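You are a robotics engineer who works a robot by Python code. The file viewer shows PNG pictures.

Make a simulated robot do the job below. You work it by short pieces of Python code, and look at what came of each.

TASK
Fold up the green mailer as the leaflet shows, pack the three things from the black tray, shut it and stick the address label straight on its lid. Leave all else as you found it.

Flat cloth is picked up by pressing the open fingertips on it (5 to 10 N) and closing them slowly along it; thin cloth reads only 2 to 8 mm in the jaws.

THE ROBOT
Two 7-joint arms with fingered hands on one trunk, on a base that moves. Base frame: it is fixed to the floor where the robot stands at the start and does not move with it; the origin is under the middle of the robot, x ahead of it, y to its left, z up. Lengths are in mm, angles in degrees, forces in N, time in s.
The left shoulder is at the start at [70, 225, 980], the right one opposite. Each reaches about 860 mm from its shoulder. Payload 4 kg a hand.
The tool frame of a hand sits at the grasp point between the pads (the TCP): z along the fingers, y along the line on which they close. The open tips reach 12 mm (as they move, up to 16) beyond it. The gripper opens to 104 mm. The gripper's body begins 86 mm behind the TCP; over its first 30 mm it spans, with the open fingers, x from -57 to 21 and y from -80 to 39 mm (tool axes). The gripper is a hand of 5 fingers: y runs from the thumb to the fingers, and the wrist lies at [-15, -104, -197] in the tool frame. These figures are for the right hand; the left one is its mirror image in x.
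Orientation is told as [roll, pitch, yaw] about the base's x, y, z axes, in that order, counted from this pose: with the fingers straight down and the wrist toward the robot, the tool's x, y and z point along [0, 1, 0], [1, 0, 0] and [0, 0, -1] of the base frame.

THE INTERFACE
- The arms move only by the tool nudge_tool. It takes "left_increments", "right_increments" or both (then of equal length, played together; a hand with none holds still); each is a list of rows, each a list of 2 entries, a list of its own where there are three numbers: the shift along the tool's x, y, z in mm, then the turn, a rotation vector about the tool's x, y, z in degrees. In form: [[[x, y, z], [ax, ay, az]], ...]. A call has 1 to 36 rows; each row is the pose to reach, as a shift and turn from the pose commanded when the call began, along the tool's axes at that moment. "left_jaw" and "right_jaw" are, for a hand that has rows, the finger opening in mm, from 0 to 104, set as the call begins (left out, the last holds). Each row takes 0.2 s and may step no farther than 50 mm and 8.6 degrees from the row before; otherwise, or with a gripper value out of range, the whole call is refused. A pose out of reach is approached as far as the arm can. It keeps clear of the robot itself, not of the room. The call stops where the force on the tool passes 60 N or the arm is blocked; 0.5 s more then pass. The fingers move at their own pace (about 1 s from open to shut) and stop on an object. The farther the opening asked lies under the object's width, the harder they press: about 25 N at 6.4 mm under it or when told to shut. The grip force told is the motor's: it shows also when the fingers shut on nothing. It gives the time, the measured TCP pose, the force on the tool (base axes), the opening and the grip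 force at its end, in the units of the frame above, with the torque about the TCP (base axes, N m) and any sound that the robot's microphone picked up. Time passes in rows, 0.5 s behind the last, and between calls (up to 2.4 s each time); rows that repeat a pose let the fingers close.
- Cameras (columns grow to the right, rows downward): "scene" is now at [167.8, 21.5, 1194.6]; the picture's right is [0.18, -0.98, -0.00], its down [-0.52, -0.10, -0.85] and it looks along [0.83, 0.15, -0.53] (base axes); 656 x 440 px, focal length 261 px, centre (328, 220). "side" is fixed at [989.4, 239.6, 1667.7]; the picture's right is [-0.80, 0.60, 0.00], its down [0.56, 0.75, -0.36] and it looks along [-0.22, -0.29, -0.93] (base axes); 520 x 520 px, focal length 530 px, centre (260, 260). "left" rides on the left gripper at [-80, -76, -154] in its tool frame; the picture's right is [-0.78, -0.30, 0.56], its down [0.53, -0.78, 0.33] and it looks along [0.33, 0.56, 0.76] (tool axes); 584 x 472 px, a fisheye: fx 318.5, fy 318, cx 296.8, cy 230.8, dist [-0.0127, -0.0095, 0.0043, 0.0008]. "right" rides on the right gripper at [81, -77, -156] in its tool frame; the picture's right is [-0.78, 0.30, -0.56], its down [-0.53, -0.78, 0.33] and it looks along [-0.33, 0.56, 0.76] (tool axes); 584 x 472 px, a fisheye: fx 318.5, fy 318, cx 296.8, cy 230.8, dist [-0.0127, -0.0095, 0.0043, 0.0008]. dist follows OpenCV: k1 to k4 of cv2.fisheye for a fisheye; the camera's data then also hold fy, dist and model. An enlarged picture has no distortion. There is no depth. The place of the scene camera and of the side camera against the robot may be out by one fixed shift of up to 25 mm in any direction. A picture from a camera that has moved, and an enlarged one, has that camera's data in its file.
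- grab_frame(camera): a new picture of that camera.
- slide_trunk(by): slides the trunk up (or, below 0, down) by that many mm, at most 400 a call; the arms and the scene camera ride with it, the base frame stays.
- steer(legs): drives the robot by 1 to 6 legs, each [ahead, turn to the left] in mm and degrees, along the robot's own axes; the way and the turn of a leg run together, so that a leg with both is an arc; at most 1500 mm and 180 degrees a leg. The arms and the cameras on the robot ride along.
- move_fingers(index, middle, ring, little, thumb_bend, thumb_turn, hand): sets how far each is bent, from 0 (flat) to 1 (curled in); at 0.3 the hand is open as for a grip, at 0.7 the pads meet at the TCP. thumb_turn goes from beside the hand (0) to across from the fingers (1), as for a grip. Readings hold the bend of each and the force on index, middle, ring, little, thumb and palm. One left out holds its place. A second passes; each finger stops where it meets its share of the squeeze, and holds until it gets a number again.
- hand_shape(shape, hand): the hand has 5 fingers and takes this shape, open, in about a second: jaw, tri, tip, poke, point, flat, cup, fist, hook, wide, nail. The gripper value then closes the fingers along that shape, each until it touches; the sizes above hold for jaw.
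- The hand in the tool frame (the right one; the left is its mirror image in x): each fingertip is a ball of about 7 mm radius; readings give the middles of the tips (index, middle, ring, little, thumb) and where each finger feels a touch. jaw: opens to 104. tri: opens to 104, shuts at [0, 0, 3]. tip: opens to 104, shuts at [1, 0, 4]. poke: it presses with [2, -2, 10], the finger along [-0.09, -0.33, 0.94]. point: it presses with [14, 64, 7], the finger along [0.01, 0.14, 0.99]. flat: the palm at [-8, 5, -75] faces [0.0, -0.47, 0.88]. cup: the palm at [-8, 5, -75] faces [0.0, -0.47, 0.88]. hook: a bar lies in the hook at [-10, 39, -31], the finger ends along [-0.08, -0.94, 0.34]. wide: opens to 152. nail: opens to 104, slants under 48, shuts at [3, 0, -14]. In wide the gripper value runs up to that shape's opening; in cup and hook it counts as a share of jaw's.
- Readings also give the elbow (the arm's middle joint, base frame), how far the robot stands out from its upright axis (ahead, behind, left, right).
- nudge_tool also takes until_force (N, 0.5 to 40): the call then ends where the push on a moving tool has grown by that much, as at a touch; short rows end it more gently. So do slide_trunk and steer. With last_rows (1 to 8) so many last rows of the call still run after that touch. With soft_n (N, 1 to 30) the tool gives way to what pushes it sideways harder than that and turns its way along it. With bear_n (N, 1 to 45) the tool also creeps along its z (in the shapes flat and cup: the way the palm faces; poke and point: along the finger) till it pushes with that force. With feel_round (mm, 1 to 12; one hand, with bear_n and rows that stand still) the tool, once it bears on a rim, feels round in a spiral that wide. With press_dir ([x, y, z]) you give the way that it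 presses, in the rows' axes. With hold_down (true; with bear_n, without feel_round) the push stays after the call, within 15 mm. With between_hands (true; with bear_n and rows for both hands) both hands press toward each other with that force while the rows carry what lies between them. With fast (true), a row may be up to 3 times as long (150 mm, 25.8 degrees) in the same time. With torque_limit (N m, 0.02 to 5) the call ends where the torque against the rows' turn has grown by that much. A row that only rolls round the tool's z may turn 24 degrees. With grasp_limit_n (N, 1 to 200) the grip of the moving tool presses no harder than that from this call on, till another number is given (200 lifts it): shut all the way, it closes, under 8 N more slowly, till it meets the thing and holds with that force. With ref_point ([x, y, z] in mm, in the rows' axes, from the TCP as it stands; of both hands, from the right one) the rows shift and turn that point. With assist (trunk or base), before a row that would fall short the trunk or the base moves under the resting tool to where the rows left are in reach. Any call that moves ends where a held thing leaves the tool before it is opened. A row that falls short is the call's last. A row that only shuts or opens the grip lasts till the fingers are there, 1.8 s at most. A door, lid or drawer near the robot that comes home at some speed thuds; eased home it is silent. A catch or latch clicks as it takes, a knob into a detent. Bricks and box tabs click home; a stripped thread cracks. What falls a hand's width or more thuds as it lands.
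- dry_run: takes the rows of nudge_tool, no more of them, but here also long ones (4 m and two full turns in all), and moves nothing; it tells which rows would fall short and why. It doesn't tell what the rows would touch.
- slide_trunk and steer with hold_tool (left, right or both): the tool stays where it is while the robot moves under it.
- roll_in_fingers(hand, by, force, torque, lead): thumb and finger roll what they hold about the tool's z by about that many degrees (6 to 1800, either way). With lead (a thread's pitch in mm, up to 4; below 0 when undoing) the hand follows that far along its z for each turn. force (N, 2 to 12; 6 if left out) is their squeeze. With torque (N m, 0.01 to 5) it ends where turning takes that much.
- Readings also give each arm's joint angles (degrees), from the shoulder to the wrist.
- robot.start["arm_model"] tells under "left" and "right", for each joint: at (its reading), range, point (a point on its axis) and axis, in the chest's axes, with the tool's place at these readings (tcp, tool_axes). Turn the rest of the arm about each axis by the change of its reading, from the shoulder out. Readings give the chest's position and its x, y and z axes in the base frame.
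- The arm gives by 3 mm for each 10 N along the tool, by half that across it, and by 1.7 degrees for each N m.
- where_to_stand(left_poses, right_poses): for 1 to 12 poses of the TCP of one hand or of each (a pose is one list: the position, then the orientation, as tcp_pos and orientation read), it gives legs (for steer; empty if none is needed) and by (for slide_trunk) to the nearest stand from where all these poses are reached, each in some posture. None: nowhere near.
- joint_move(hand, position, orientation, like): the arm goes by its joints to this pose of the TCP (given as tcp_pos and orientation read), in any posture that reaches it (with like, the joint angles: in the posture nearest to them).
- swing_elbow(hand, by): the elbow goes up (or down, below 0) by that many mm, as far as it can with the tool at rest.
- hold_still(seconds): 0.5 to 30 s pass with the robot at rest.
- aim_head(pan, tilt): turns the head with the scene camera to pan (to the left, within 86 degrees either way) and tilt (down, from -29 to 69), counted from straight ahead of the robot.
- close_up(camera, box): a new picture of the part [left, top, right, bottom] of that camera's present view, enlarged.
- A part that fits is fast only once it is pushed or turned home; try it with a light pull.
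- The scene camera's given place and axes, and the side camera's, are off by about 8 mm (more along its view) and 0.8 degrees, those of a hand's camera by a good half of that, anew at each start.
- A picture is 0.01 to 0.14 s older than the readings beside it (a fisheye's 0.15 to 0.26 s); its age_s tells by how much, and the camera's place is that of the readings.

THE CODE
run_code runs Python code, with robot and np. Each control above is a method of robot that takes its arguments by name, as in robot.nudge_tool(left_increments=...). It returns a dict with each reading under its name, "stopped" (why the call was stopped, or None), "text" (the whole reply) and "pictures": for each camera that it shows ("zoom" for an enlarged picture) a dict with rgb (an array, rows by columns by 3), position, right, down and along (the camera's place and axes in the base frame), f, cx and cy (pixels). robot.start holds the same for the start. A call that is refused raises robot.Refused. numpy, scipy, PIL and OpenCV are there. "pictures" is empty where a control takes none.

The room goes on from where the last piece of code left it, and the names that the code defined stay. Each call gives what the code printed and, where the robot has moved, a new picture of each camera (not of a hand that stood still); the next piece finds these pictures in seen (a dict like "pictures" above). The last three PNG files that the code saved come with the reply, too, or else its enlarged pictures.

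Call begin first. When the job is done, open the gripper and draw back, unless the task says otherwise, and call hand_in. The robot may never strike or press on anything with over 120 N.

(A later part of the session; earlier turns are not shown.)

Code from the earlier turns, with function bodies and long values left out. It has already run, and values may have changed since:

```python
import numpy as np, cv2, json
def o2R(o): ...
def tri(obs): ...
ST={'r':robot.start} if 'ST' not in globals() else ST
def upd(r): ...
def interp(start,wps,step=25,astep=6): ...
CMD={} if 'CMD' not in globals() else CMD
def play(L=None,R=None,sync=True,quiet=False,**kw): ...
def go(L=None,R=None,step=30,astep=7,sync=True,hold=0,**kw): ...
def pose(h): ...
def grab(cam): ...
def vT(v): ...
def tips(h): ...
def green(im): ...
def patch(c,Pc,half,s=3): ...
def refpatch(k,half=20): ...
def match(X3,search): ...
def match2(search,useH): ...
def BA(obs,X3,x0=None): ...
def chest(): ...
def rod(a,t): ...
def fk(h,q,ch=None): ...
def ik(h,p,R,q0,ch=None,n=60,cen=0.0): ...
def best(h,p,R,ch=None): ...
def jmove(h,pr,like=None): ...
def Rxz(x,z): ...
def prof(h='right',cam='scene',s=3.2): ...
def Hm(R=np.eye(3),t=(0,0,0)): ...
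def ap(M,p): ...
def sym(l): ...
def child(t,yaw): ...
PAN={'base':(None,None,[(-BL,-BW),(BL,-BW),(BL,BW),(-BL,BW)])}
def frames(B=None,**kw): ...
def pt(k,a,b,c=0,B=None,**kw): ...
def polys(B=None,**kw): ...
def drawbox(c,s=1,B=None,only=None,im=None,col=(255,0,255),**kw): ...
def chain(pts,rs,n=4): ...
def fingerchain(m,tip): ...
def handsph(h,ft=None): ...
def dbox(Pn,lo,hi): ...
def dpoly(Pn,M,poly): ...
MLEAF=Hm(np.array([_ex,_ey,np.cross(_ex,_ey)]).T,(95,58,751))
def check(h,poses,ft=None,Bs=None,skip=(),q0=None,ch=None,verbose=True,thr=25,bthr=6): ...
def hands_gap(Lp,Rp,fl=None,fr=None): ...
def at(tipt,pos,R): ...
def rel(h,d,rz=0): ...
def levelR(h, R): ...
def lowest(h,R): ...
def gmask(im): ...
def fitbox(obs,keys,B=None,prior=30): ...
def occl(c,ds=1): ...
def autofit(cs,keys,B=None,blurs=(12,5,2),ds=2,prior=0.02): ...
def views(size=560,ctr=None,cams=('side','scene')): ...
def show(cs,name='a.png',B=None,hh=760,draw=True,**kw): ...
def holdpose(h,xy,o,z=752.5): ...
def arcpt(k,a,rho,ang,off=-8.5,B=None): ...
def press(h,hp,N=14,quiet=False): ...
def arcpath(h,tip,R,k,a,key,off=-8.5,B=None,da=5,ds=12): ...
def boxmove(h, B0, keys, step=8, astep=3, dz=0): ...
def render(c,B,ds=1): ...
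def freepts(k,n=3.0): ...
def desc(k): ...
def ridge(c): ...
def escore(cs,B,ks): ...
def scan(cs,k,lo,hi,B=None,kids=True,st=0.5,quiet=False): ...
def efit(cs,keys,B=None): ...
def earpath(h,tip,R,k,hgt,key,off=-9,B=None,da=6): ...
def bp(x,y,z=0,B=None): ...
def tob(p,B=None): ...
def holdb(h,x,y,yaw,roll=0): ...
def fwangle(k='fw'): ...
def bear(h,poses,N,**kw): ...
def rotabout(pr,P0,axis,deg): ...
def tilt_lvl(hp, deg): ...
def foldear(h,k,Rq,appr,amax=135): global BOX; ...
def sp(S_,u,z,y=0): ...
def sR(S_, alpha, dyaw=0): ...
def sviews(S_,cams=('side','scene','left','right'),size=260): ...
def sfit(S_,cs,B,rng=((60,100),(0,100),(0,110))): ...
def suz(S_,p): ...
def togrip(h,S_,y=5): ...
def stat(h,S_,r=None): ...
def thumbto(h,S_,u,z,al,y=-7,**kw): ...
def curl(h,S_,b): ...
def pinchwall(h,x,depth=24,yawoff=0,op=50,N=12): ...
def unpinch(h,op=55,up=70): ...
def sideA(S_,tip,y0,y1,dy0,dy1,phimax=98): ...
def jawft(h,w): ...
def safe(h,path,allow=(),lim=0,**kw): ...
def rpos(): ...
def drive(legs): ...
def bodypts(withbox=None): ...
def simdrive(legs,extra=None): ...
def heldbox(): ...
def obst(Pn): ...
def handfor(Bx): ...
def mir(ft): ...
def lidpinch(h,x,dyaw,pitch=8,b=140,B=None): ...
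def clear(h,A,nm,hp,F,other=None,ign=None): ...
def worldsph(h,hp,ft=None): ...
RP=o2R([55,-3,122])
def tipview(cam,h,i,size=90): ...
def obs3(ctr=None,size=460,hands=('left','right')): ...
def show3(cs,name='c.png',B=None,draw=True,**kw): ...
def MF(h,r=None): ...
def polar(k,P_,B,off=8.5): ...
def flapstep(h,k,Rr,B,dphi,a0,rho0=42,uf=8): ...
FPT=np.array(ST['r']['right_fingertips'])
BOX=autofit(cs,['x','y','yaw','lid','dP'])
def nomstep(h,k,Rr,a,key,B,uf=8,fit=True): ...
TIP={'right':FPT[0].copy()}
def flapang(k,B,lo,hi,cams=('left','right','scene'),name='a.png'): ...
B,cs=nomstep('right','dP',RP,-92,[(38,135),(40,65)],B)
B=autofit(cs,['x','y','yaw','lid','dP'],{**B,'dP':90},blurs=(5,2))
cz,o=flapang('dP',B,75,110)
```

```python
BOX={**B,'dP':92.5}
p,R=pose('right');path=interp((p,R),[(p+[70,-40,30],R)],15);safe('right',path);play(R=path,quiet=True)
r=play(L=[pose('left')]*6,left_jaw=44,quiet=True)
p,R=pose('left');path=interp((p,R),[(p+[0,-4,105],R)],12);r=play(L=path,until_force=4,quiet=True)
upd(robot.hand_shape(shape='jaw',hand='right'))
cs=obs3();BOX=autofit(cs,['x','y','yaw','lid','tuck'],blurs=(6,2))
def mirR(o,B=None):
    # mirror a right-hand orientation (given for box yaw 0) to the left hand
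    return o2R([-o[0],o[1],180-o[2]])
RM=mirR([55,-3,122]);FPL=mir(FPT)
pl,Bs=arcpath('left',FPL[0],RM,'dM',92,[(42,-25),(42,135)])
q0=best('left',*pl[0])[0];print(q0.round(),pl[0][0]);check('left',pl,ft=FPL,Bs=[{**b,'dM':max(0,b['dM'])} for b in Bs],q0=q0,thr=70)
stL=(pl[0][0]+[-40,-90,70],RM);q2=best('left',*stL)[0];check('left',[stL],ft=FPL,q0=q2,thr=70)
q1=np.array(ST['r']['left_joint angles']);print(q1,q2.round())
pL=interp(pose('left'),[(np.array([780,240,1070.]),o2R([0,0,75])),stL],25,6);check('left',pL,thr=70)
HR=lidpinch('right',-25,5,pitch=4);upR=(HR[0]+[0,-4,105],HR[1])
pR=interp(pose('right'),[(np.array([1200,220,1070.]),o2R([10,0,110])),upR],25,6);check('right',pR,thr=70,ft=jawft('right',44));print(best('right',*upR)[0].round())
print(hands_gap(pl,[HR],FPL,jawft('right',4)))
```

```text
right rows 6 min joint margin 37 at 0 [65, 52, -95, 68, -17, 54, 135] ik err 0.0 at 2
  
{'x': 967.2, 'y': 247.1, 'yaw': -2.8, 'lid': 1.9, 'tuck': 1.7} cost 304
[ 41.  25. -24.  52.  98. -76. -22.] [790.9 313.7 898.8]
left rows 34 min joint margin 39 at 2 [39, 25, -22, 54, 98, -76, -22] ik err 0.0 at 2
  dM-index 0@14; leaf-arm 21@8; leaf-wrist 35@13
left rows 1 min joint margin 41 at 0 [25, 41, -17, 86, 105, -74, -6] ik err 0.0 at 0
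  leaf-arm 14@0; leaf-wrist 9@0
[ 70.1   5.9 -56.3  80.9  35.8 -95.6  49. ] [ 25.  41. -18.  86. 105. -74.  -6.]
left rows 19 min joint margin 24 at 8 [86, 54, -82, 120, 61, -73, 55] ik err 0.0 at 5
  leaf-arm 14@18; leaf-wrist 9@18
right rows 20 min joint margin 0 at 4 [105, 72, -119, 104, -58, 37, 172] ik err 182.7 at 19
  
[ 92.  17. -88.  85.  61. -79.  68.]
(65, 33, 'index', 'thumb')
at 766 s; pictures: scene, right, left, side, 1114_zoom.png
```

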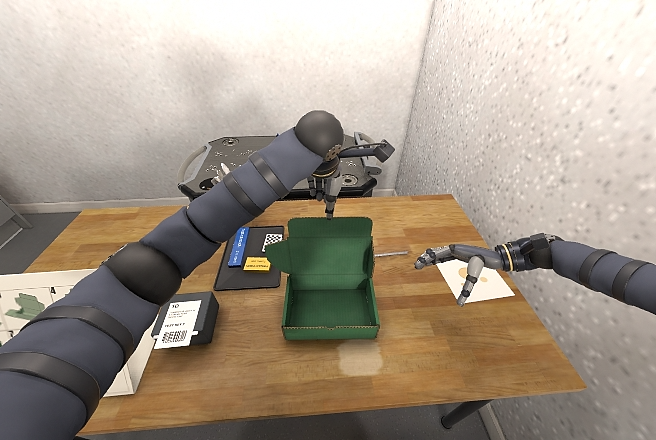

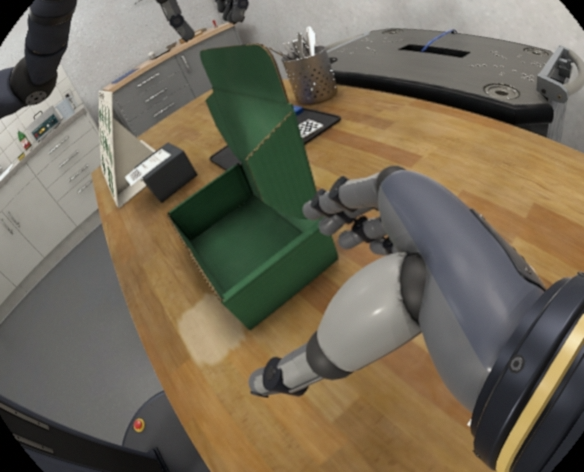

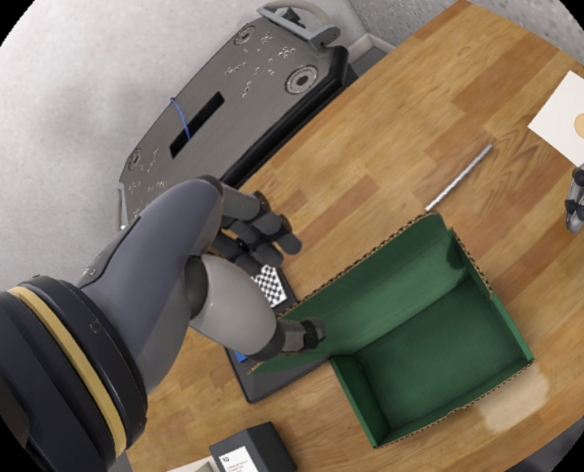

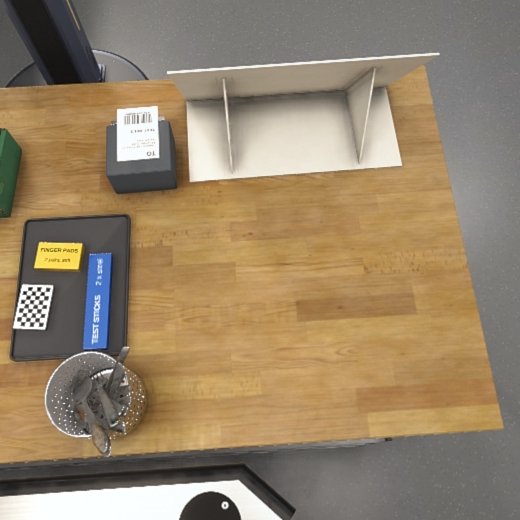

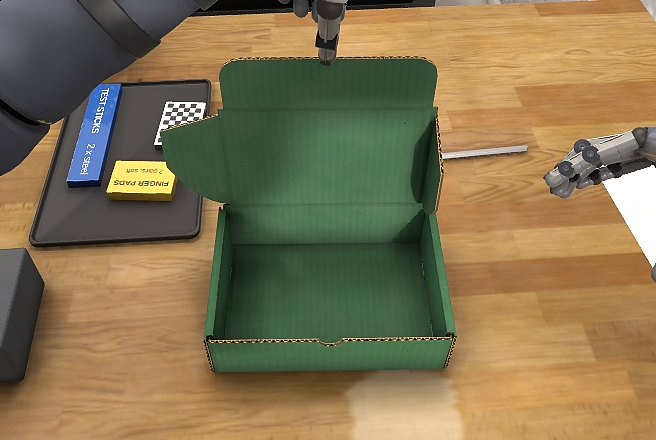

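```python
sc=grab('scene');cr=grab('right');cl=grab('left');sd=grab('side')
print('leaf top right',tri([(sc,(104,268)),(sd,(167,73)),(cr,(99,91))]), ap(MLEAF,[420,315,0]))
def jsim(h,q2,ft=None,n=16,**kw):
    q1=np.array(ST['r'][h+'_joint angles']);ps=[fk(h,q1+(q2-q1)*t) for t in np.linspace(0,1,n)];A,nm=handsph(h,ft);F=frames();out={}
    for f in ps:
        arm=np.array(chain([f[2][1],f[2][3],f[2][5]],[58,52,45],8));W=np.vstack([f[0]+A[:,:3]@f[1].T,arm[:,:3]]);rr=np.r_[A[:,3],arm[:,3]]
        ds=obst(W);ds['box']=np.min([dpoly(W,F[k],PAN[k][2]) for k in PAN],0)
        o='left' if h=='right' else 'right';O=worldsph(o,pose(o));ds['other']=(np.linalg.norm(W[:,None]-O[None,:,:3],axis=2)-O[None,:,3]).min(1)
        for k,d in ds.items(): out[k]=min(out.get(k,1e9),(d-rr).min())
    print(h,'joint path',{k:int(v) for k,v in out.items() if v<150});return min(out.values())
midR=(np.array([1210,250,1080.]),o2R([0,0,100]));qm=best('right',*midR)[0];print(qm.round(),best('right',*midR)[2]);jsim('right',qm)
B2={**BOX,'x':BOX['x']+65,'yaw':0}
for o in ([55,-3,122],[45,0,120],[50,0,115]):
    pl,Bs=arcpath('left',FPL[0],mirR(o),'dM',92,[(42,-25),(42,135)],B=B2)
    q0=best('left',*pl[0])[0];check('left',pl,ft=FPL,Bs=[{**b,'dM':max(0,b['dM'])} for b in Bs],q0=q0,thr=120)
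```

```text
leaf top right (array([ 514.4,  216.6, 1025.2]), array([ 9.2, 15.8, 20.6])) [ 509.4  233.3 1021.6]
[ 74.  64. -64. 115.  65. -73.  39.] 29.255209297221256
right joint path {'wall': 124, 'box': 84, 'other': 66}
left rows 34 min joint margin 44 at 0 [38, 21, -26, 59, 95, -70, -16] ik err 0.0 at 4
  dM-index 0@7; leaf-arm 71@8; leaf-wrist 89@11; printer-arm 92@29; printer-palm 91@10; printer-wrist 92@9; tray-little 116@0
left rows 34 min joint margin 51 at 0 [40, 28, -36, 70, 90, -62, -5] ik err 0.0 at 6
  dM-index 0@20; leaf-arm 83@5; leaf-wrist 104@9; printer-palm 117@9
left rows 34 min joint margin 50 at 0 [35, 27, -32, 72, 89, -60, -1] ik err 0.0 at 7
  dM-index 0@27; leaf-arm 84@6; leaf-wrist 99@9; printer-arm 109@33; printer-palm 107@8; printer-wrist 113@7
at 766 s; pictures: none, as the robot has not moved
```

```python
RM=mirR([48,0,119])
pL=interp(pose('left'),[(np.array([820,230,1075.]),o2R([0,0,75])),(np.array([790,200,1010.]),RM)],25,6);safe('left',pL,thr=90);play(L=pL,quiet=True)
upd(robot.hand_shape(shape='point',hand='left'));upd(robot.move_fingers(hand='left',thumb_bend=0.35))
assert jsim('right',qm)>50
jmove('right',midR,qm)
HR=lidpinch('right',-25,5,pitch=4);upR=(HR[0]+[0,-4,105],HR[1])
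pR=interp(pose('right'),[upR],25,6);safe('right',pR,thr=70,ft=jawft('right',44));play(R=pR,right_jaw=44,quiet=True)
cs=obs3();BOX=autofit(cs,['x','y','yaw','lid','tuck'],blurs=(6,2));show3(cs)
```

```text
left rows 17 min joint margin 23 at 7 [90, 48, -85, 121, 60, -76, 62] ik err 0.0 at 6
  
right joint path {'wall': 124, 'box': 84}
t=776.3 stop=None
 r p=[1210.8  249.2 1079.8] o=[ -0.2  -0.1 100. ] F=[ 0.4 -0.4  0. ] T=[0.01, 0.01, 0.0] w=101.1 g=0.0 ff=[0.1, 0.0, 0.1, 0.0, 0.1, 0.0] q=[73, 64, -64, 115, 65, -74, 38] el=[1454, -66, 1206]
right rows 12 min joint margin 30 at 0 [76, 61, -67, 114, 64, -75, 42] ik err 0.0 at 0
  
{'x': 968.2, 'y': 247.4, 'yaw': -2.3, 'lid': 2.2, 'tuck': 1.7} cost 262
at 779 s; pictures: scene, right, left, side, c.png
```

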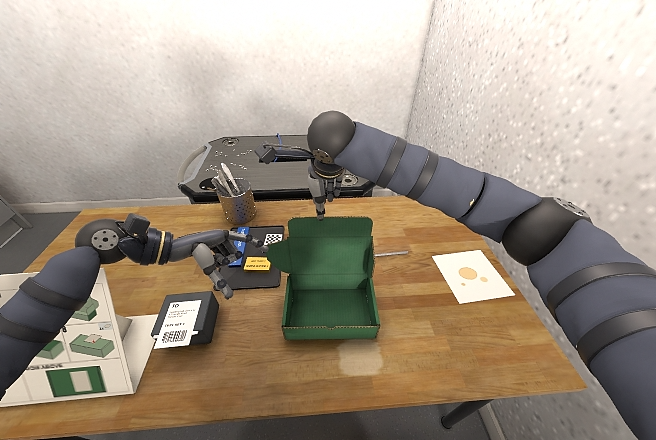

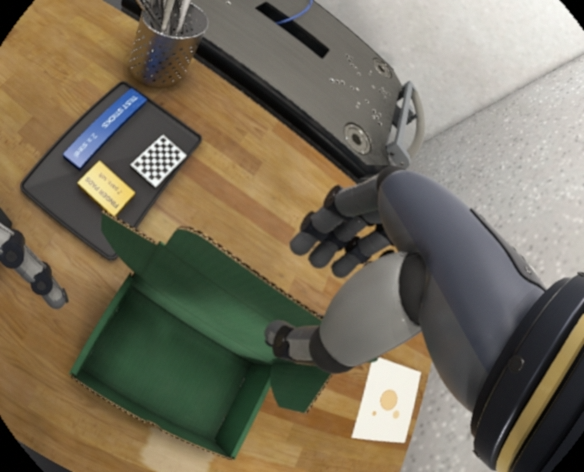

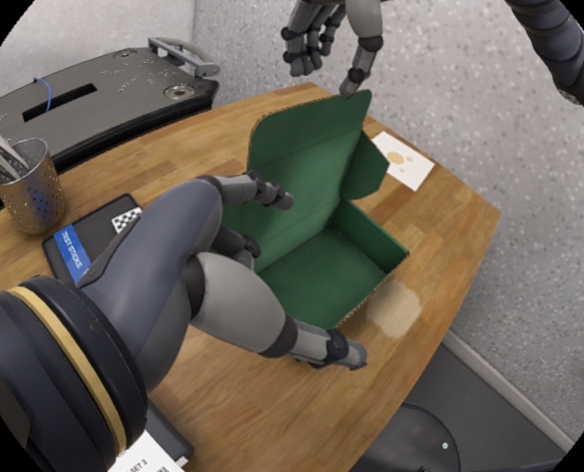

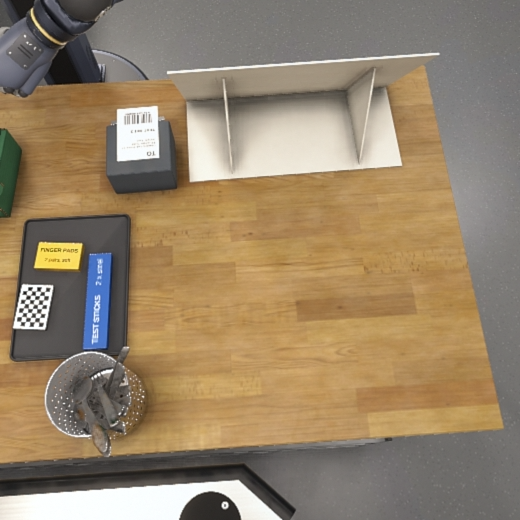

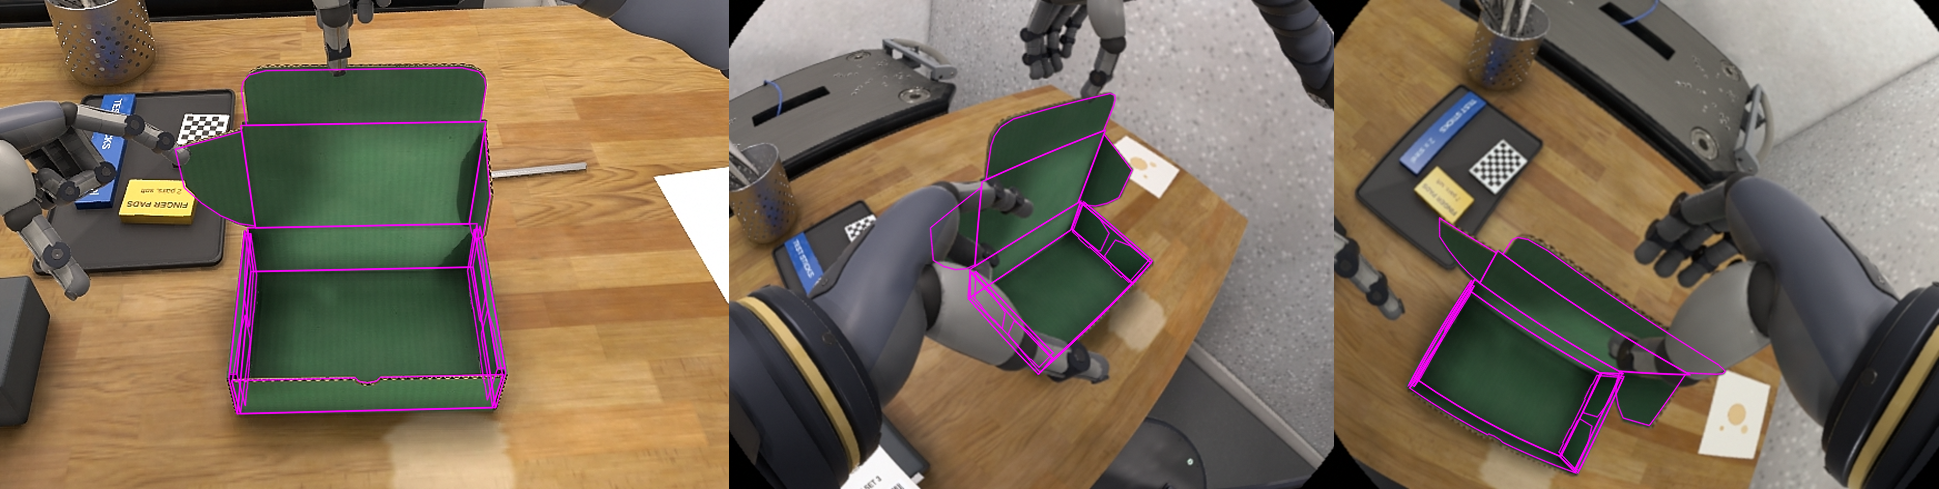

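```python
HR=lidpinch('right',-25,5,pitch=4);p2=interp(pose('right'),[(HR[0]+[0,-4,85],HR[1]),HR],8);safe('right',p2,ft=jawft('right',44))
r=play(R=p2,until_force=3,quiet=True);assert not r['stopped']
r=play(R=[CMD['right']]*9,right_jaw=0,sync=False,grasp_limit_n=22,quiet=True)
r=go(R=rel('right',[65,0,0],2),step=4,sync=False,until_force=6,quiet=True)
r=go(R=rel('right',[0,0,-2]),sync=False,hold=3)
BOX['x']+=65;cs=obs3();BOX=autofit(cs,['x','y','yaw','lid','tuck']);show3(cs)
```

```text
right rows 14 min joint margin 31 at 0 [85, 16, -80, 85, 55, -84, 64] ik err 0.0 at 4
  
t=792.5 stop=None
 r p=[1009.5  330.3  961.5] o=[ 0.4  4.1 95. ] F=[-0.1 -0.3  2.7] T=[-0.01, 0.04, 0.04] w=0.1 g=22.1 ff=[12.1, 5.6, 3.1, 0.1, 20.4, 0.1] q=[70, 25, -76, 89, 45, -76, 57] el=[1292, 73, 1147]
  > left_mean force: [0.08, 0.01, 0.1]
  > right_mean force: [0.5, -0.35, 1.94]
  > right_touch: [[1.5, 2.4, 3.1], [-9.7, 1.6, 3.2], [-26.9, -2.4, -0.4], -, [-1.7, -0.9, 3.2]]
{'x': 1030.7, 'y': 242.3, 'yaw': -4.1, 'lid': 1.3, 'tuck': 0.0} cost 396
at 793 s; pictures: scene, right, side, c.png
```

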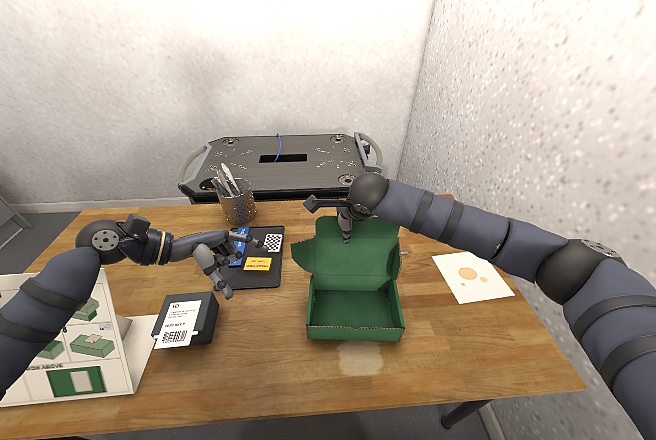

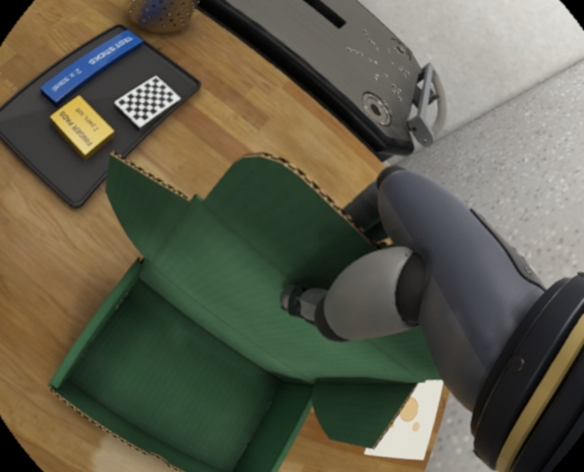

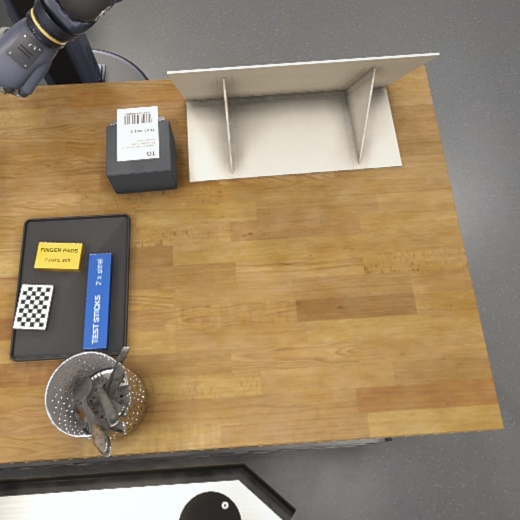

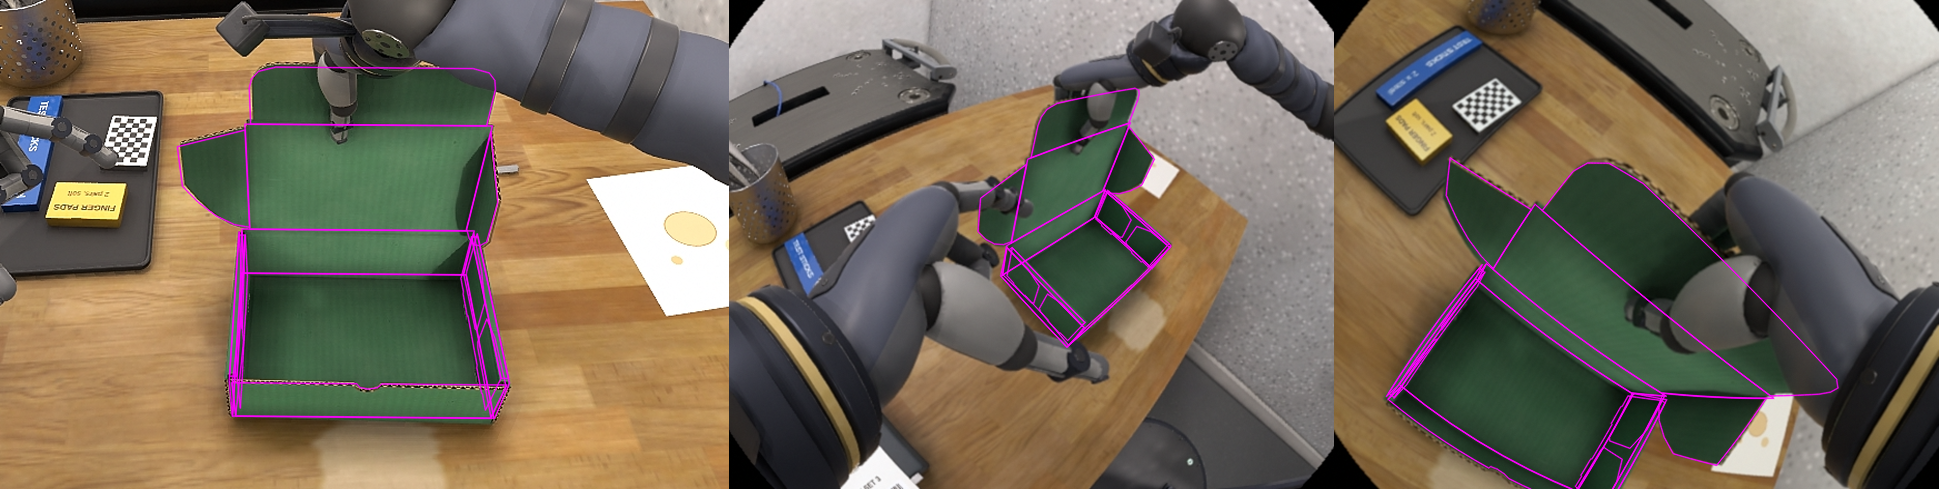

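```python
FPL=np.array(ST['r']['left_fingertips']);TIP['left']=FPL[0].copy();print(FPL[0])
t0=arcpt('dM',92,42,-20)
path=interp(pose('left'),[at(FPL[0],t0+[-55,-60,60],RM),at(FPL[0],t0+[-55,5,15],RM),at(FPL[0],t0,RM)],15,5);safe('left',path,thr=90)
r=play(L=path,quiet=True)
B,cs=nomstep('left','dM',RM,92,[(42,-20),(42,30)],BOX)
for i in range(2): B,cs=flapstep('left','dM',RM,B,20,92)
show3(cs,B=B)
```

```text
[-14.1  63.1   0.6]
left rows 15 min joint margin 43 at 0 [29, 47, -26, 101, 97, -65, 11] ik err 0.0 at 0
  leaf-arm 46@10; leaf-wrist 66@7
{'x': 1038.3, 'y': 233.3, 'yaw': 1.4, 'lid': -3.2, 'dM': 8.1} cost 370
  by finger: a 93 rho 38 phi 8.2 F [ 0.8  1.3 -0.2] ff [1.6, 0.0, 0.0, 0.1, 0.0, 0.1] [[-16.1, 59.5, 0.7], None, None, None, None]
{'x': 1043.4, 'y': 229.7, 'yaw': 4.7, 'lid': -5.0, 'dM': 13.4} cost 540
  by finger: a 95 rho 40 phi 14.3 F [ 0.6  2.6 -0.6] ff [2.4, 0.0, 0.0, 0.0, 0.0, 0.0]
{'x': 1048.4, 'y': 229.2, 'yaw': 7.2, 'lid': -5.9, 'dM': 23.6} cost 532
  by finger: a 94 rho 42 phi 24.4 F [ 0.1  3.  -0.8] ff [2.9, 0.0, 0.1, 0.0, 0.1, 0.0]
at 803 s; pictures: scene, left, side, c.png
```

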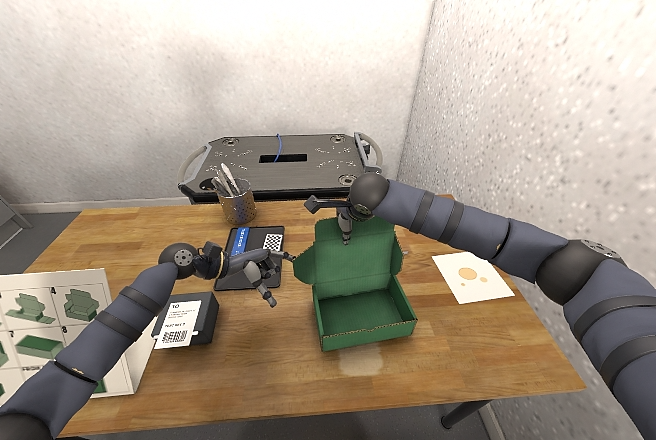

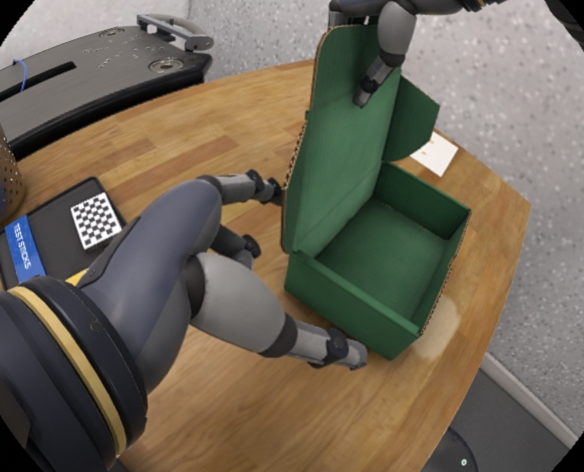

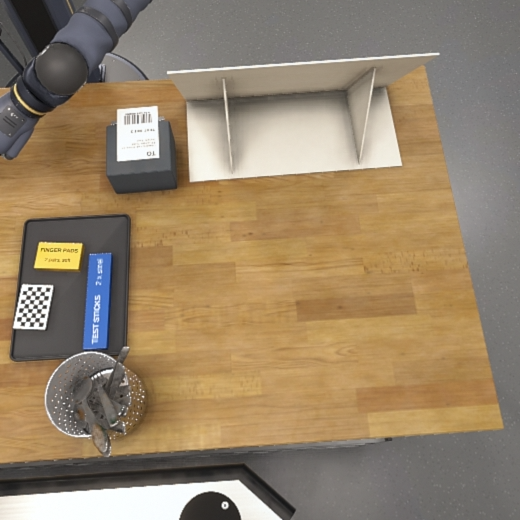

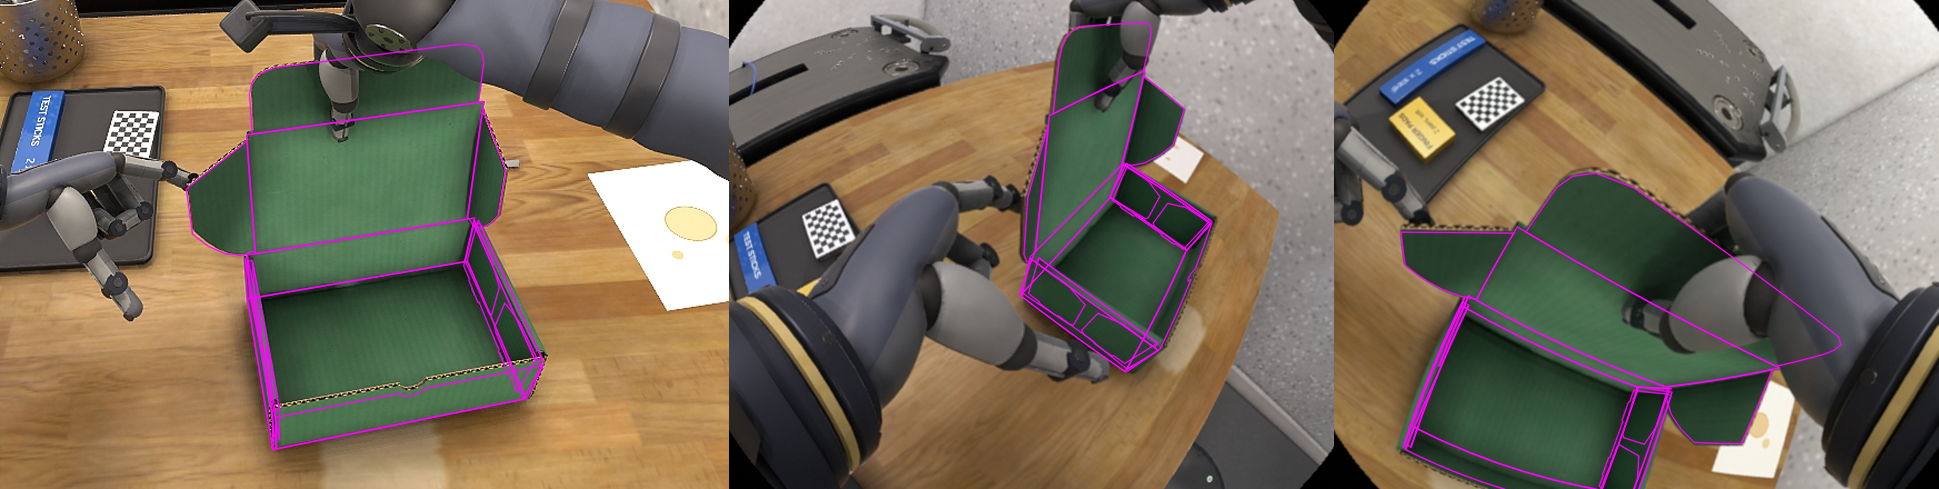

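```python
B,cs=flapstep('left','dM',RM,B,20,92,rho0=38)
BN={**BOX,'y':BOX['y']-3}
tgt=at(TIP['left'],arcpt('dM',92,40,76,B=BN),RM);print(tips('left')[0],arcpt('dM',92,40,76,B=BN))
r=go(L=tgt,step=3,hold=2,until_force=8,quiet=True)
cs=obs3();B=autofit(cs,['x','y','yaw','lid','dM','rx'],{**B,'dM':70,'rx':0});print(polar('dM',tips('left')[0],B),MF('left'))
show3(cs,B=B)
```

```text
{'x': 1050.4, 'y': 232.4, 'yaw': 7.8, 'lid': -4.8, 'dM': 41.4} cost 490
  by finger: a 96 rho 38 phi 40.7 F [-1.3  3.  -1. ] ff [3.1, 0.0, 0.0, 0.0, 0.1, 0.1]
[899.7 286.7 919.9] [909.1 293.9 915.9]
{'x': 1049.3, 'y': 229.5, 'yaw': 5.6, 'lid': -5.1, 'dM': 48.7, 'rx': -0.9} cost 552
(np.float64(91.76517703113291), np.float64(31.854886555016893), np.float64(44.70898289141027)) [-3.7  1.1  0.1]
at 806 s; pictures: scene, left, side, c.png
```

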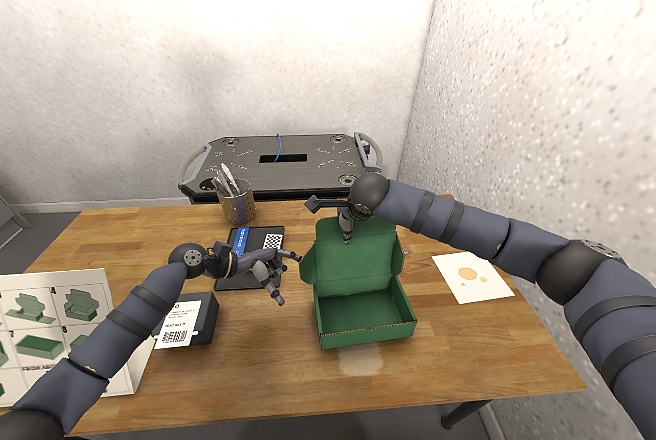

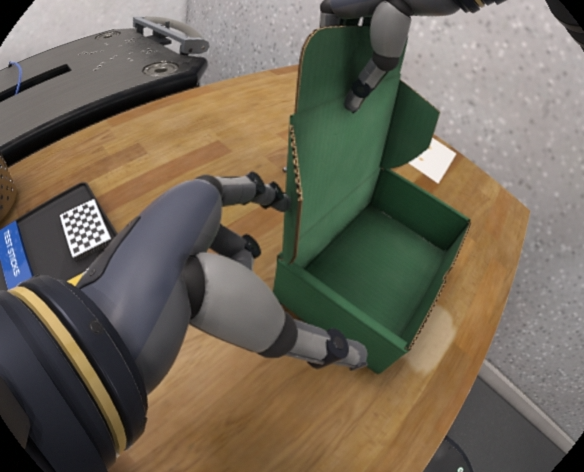

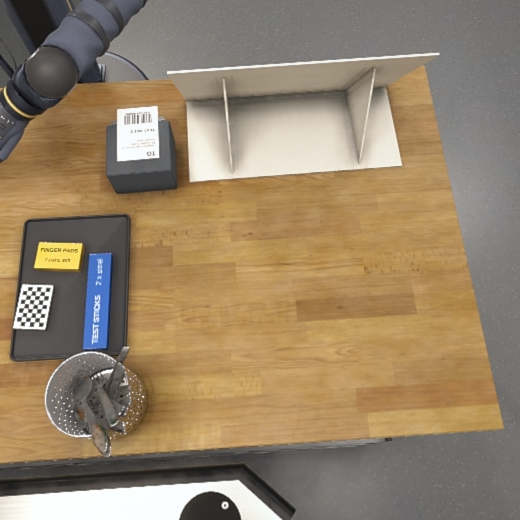

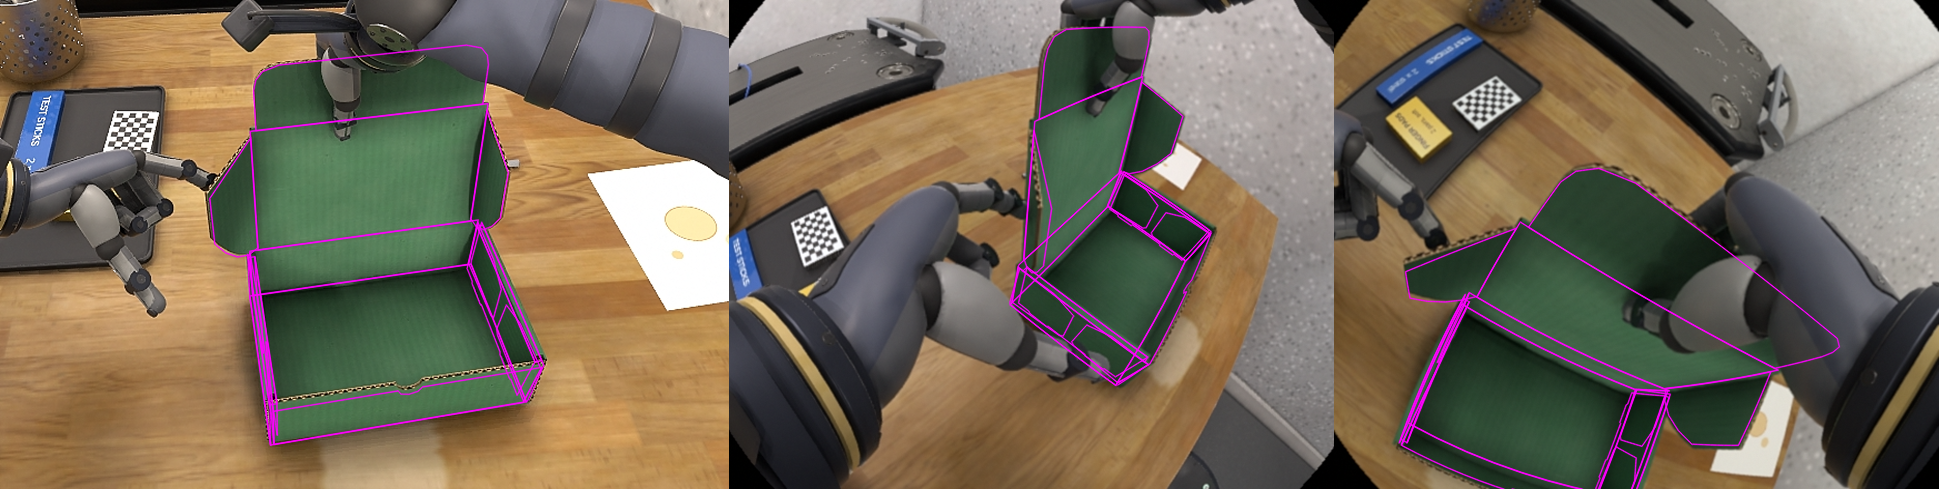

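```python
KEYS=['x','y','yaw','lid','rx','ry','dz']
def fstep(h,k,B,dphi,rho0=38,uf=9):
    K='L' if h=='left' else 'R';a,rho,ph=polar(k,tips(h)[0],B)
    d=arcpt(k,a,rho+np.clip(rho0-rho,-8,1),ph+dphi,B=B)-arcpt(k,a,rho,ph,B=B);d[2]=0
    r=go(**{K:rel(h,d)},step=3,hold=2,sync=False,until_force=uf,quiet=True)
    cs=obs3();B=autofit(cs,KEYS+[k],{**B,k:B[k]+dphi},blurs=(6,2))
    a,rho,ph=polar(k,tips(h)[0],B);print('  by finger: a %.0f rho %.0f phi %.1f'%(a,rho,ph),'F',MF(h),'ff',r[h+'_finger forces'][0])
    return B,cs,rho,r[h+'_finger forces'][0]
B=autofit(cs,KEYS+['dM'],{**B,'ry':0,'dz':0})
for i in range(4):
    B,cs,rho,ff=fstep('left','dM',B,12)
    if rho>47 or ff<0.5: break
show3(cs,B=B)
```

```text
{'x': 1048.2, 'y': 226.2, 'yaw': 5.1, 'lid': -0.5, 'rx': -4.6, 'ry': 0.0, 'dz': 6.1, 'dM': 50.2} cost 400
{'x': 1049.4, 'y': 226.9, 'yaw': 5.7, 'lid': 0.7, 'rx': -5.5, 'ry': 0.2, 'dz': 5.9, 'dM': 57.6} cost 392
  by finger: a 92 rho 32 phi 55.1 F [-3.6  2.   0.8] ff 4.1
{'x': 1049.4, 'y': 226.4, 'yaw': 6.0, 'lid': 1.1, 'rx': -5.9, 'ry': 0.2, 'dz': 5.9, 'dM': 70.2} cost 372
  by finger: a 92 rho 33 phi 63.3 F [-3.2  2.6  0.2] ff 3.9
{'x': 1047.2, 'y': 222.4, 'yaw': 3.5, 'lid': 0.3, 'rx': -6.5, 'ry': -0.4, 'dz': 7.4, 'dM': 93.2} cost 306
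  by finger: a 89 rho 40 phi 81.2 F [-2.4  1.   0.3] ff 2.5
{'x': 1042.5, 'y': 215.9, 'yaw': -0.0, 'lid': 0.4, 'rx': -8.0, 'ry': -1.2, 'dz': 11.7, 'dM': 108.3} cost 402
  by finger: a 88 rho 43 phi 99.0 F [-2.   0.6  0.1] ff 2.0
at 811 s; pictures: scene, left, side, c.png
```

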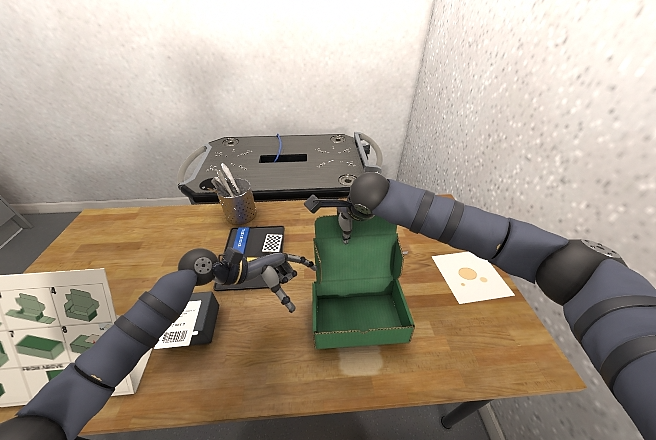

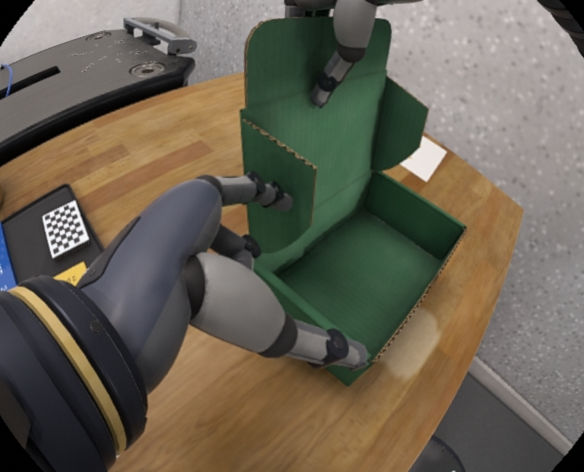

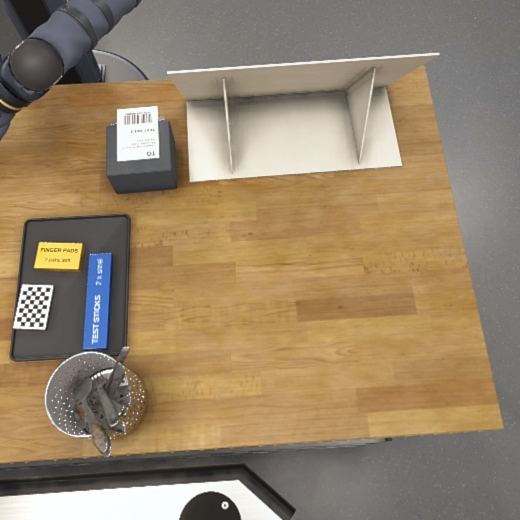

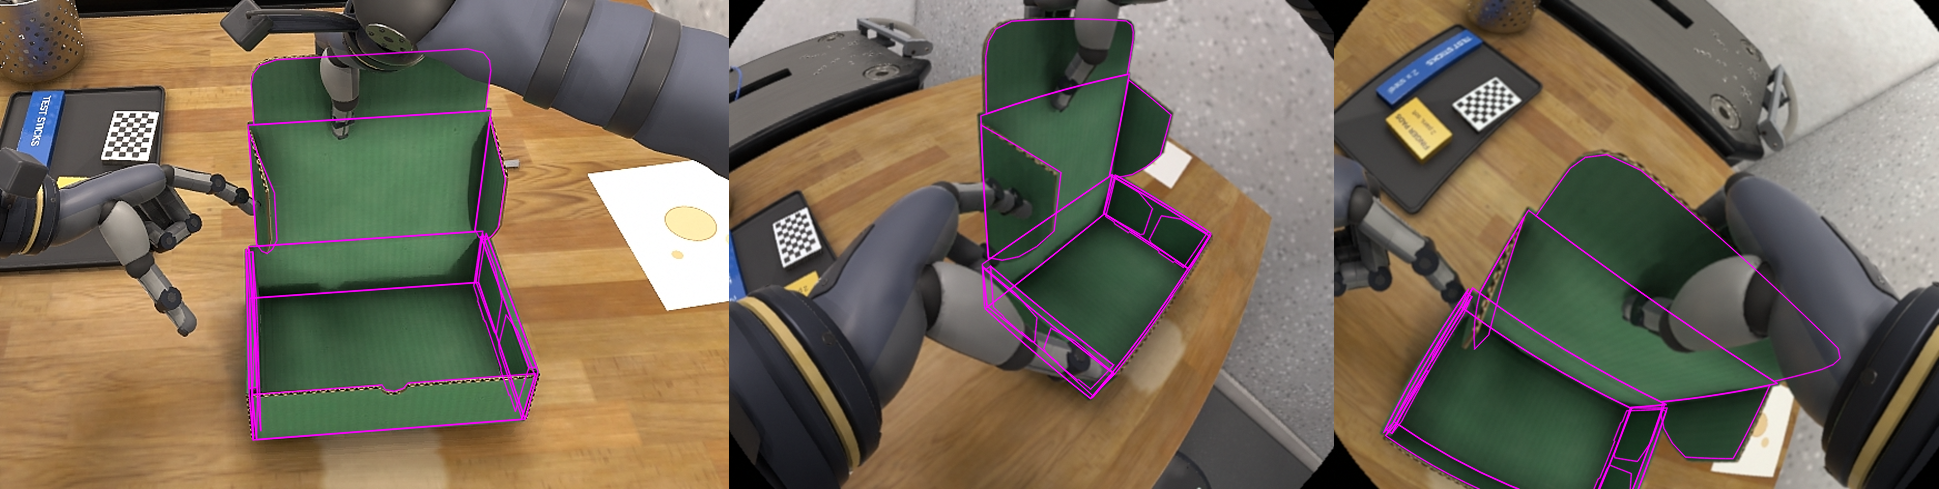

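```python
for i in range(3):
    B,cs,rho,ff=fstep('left','dM',B,11,rho0=36)
    cz,o=flapang('dM',B,95,145,cams=('right','scene'))
    if rho>49 or ff<0.5 or np.mean([x[2] for x in o])>122: break
show3(cs,B=B)
```

```text
{'x': 1033.8, 'y': 213.1, 'yaw': -3.5, 'lid': 2.9, 'rx': -9.9, 'ry': -1.4, 'dz': 18.1, 'dM': 118.3} cost 731
  by finger: a 86 rho 42 phi 111.6 F [-2.1 -0.1 -0.3] ff 2.0
dM [('right', 0.11, 112.0, 3.0, -3.0), ('scene', 0.17, 114.0, 3.0, 0.0)]
{'x': 1029.3, 'y': 214.3, 'yaw': -5.6, 'lid': 2.7, 'rx': -9.7, 'ry': -1.1, 'dz': 14.1, 'dM': 131.3} cost 521
  by finger: a 88 rho 43 phi 120.0 F [-1.6 -1.3 -0.3] ff 2.2
dM [('right', 0.11, 120.0, 3.0, -3.0), ('scene', 0.17, 123.0, 3.0, 3.0)]
{'x': 1025.0, 'y': 217.5, 'yaw': -7.1, 'lid': 3.4, 'rx': -9.4, 'ry': -0.7, 'dz': 12.0, 'dM': 142.2} cost 490
  by finger: a 91 rho 40 phi 131.1 F [-1.3 -2.4 -0.1] ff 2.0
dM [('right', 0.1, 128.0, 3.0, -3.0), ('scene', 0.15, 130.0, 3.0, 3.0)]
at 816 s; pictures: scene, left, side, c.png
```

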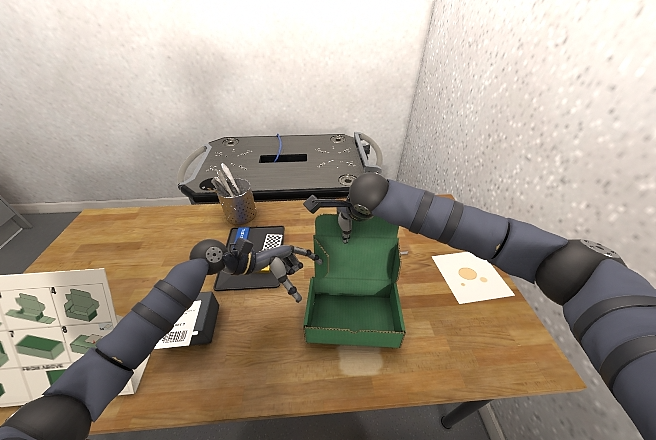

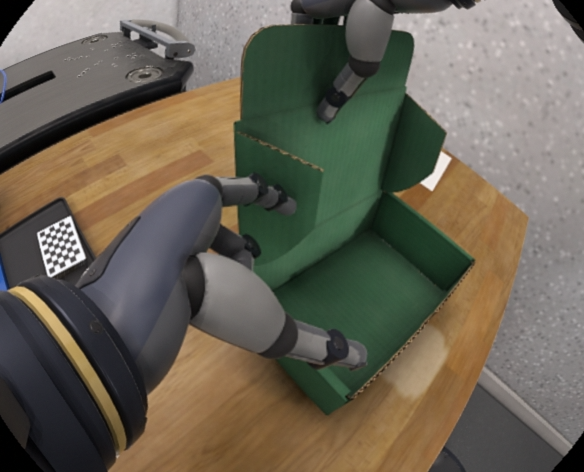

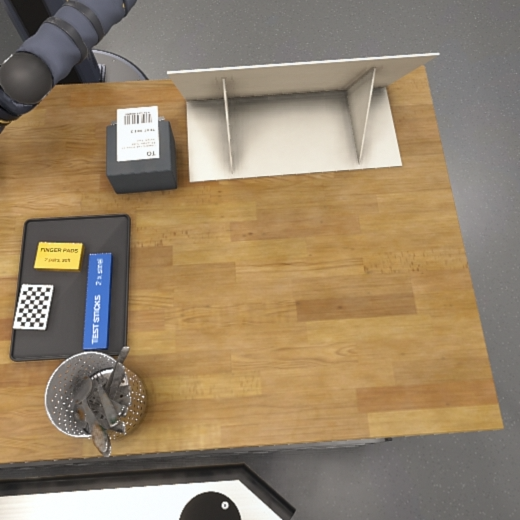

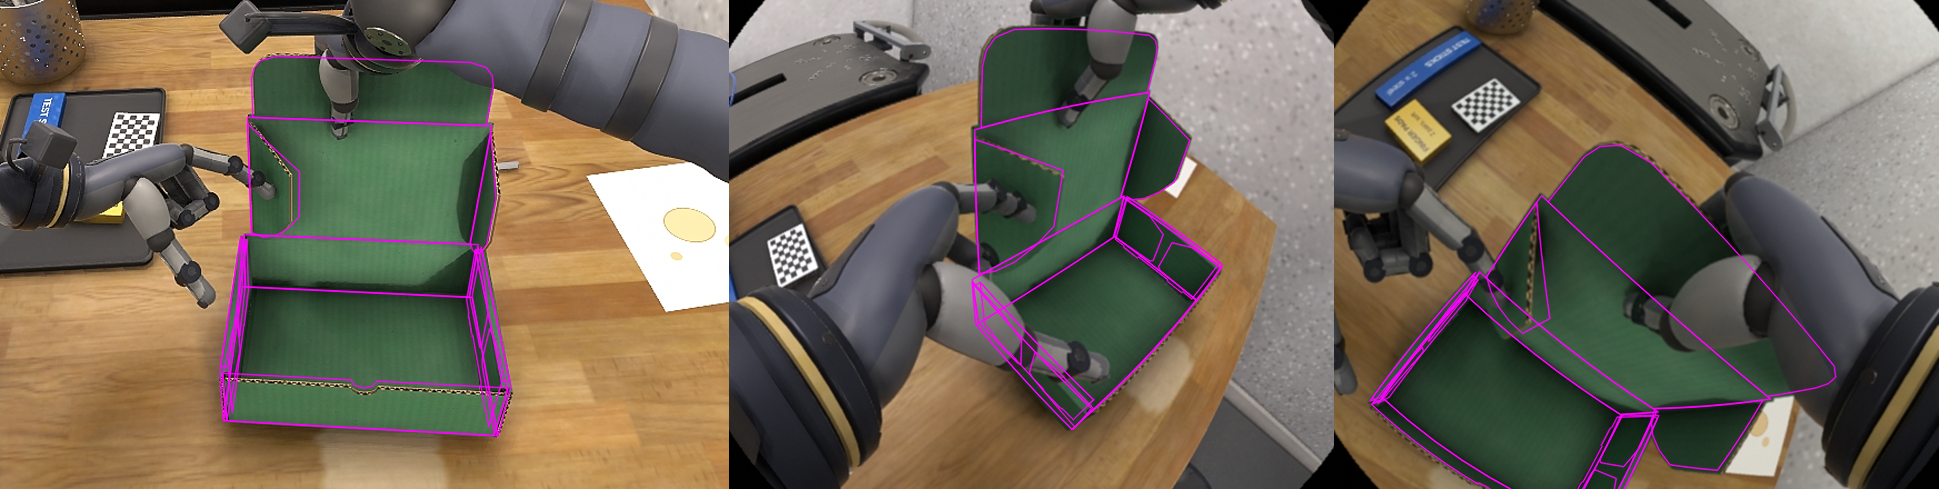

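```python
p,R=CMD['left'];r=go(L=[(p+[-14,-12,0],R),(p+[-40,-12,0],R),(p+[-70,-15,15],R)],step=4,sync=False,quiet=True)
r=go(R=rel('right',[0,0,4]),step=1,sync=False,hold=2,quiet=True);r=go(R=rel('right',[0,-10,-2]),step=2,sync=False,hold=2)
cs=obs3();B=autofit(cs,KEYS+['dM'],{**B,'dM':92,'rx':-3,'dz':4});cz,o=flapang('dM',B,75,110,cams=('left','right','scene'));show3(cs,B=B)
```

```text
t=823.3 stop=None
 r p=[1008.4  320.8  962.7] o=[ 0.4  4.1 94.9] F=[ 0.3 -0.1  0.2] T=[0.02, -0.02, -0.02] w=0.1 g=22.5 ff=[10.5, 6.5, 1.4, 0.1, 18.3, 0.1] q=[70, 26, -76, 91, 44, -77, 58] el=[1294, 67, 1145]
  > left_mean force: [0.47, -0.07, -0.11]
  > right_mean force: [0.3, -0.13, -0.22]
  > right_touch: [[6.0, 3.2, 4.2], [-9.1, 1.0, 3.3], [-28.3, -0.8, 0.0], -, [-1.1, -1.0, 2.7]]
{'x': 1031.1, 'y': 231.3, 'yaw': -3.0, 'lid': 3.4, 'rx': -2.7, 'ry': 0.4, 'dz': 1.6, 'dM': 102.7} cost 404
dM [('left', 0.09, 90.0, 0.0, -3.0), ('right', 0.17, 93.0, -1.5, 3.0), ('scene', 0.22, 92.0, 1.5, 3.0)]
at 823 s; pictures: scene, right, left, side, c.png
```

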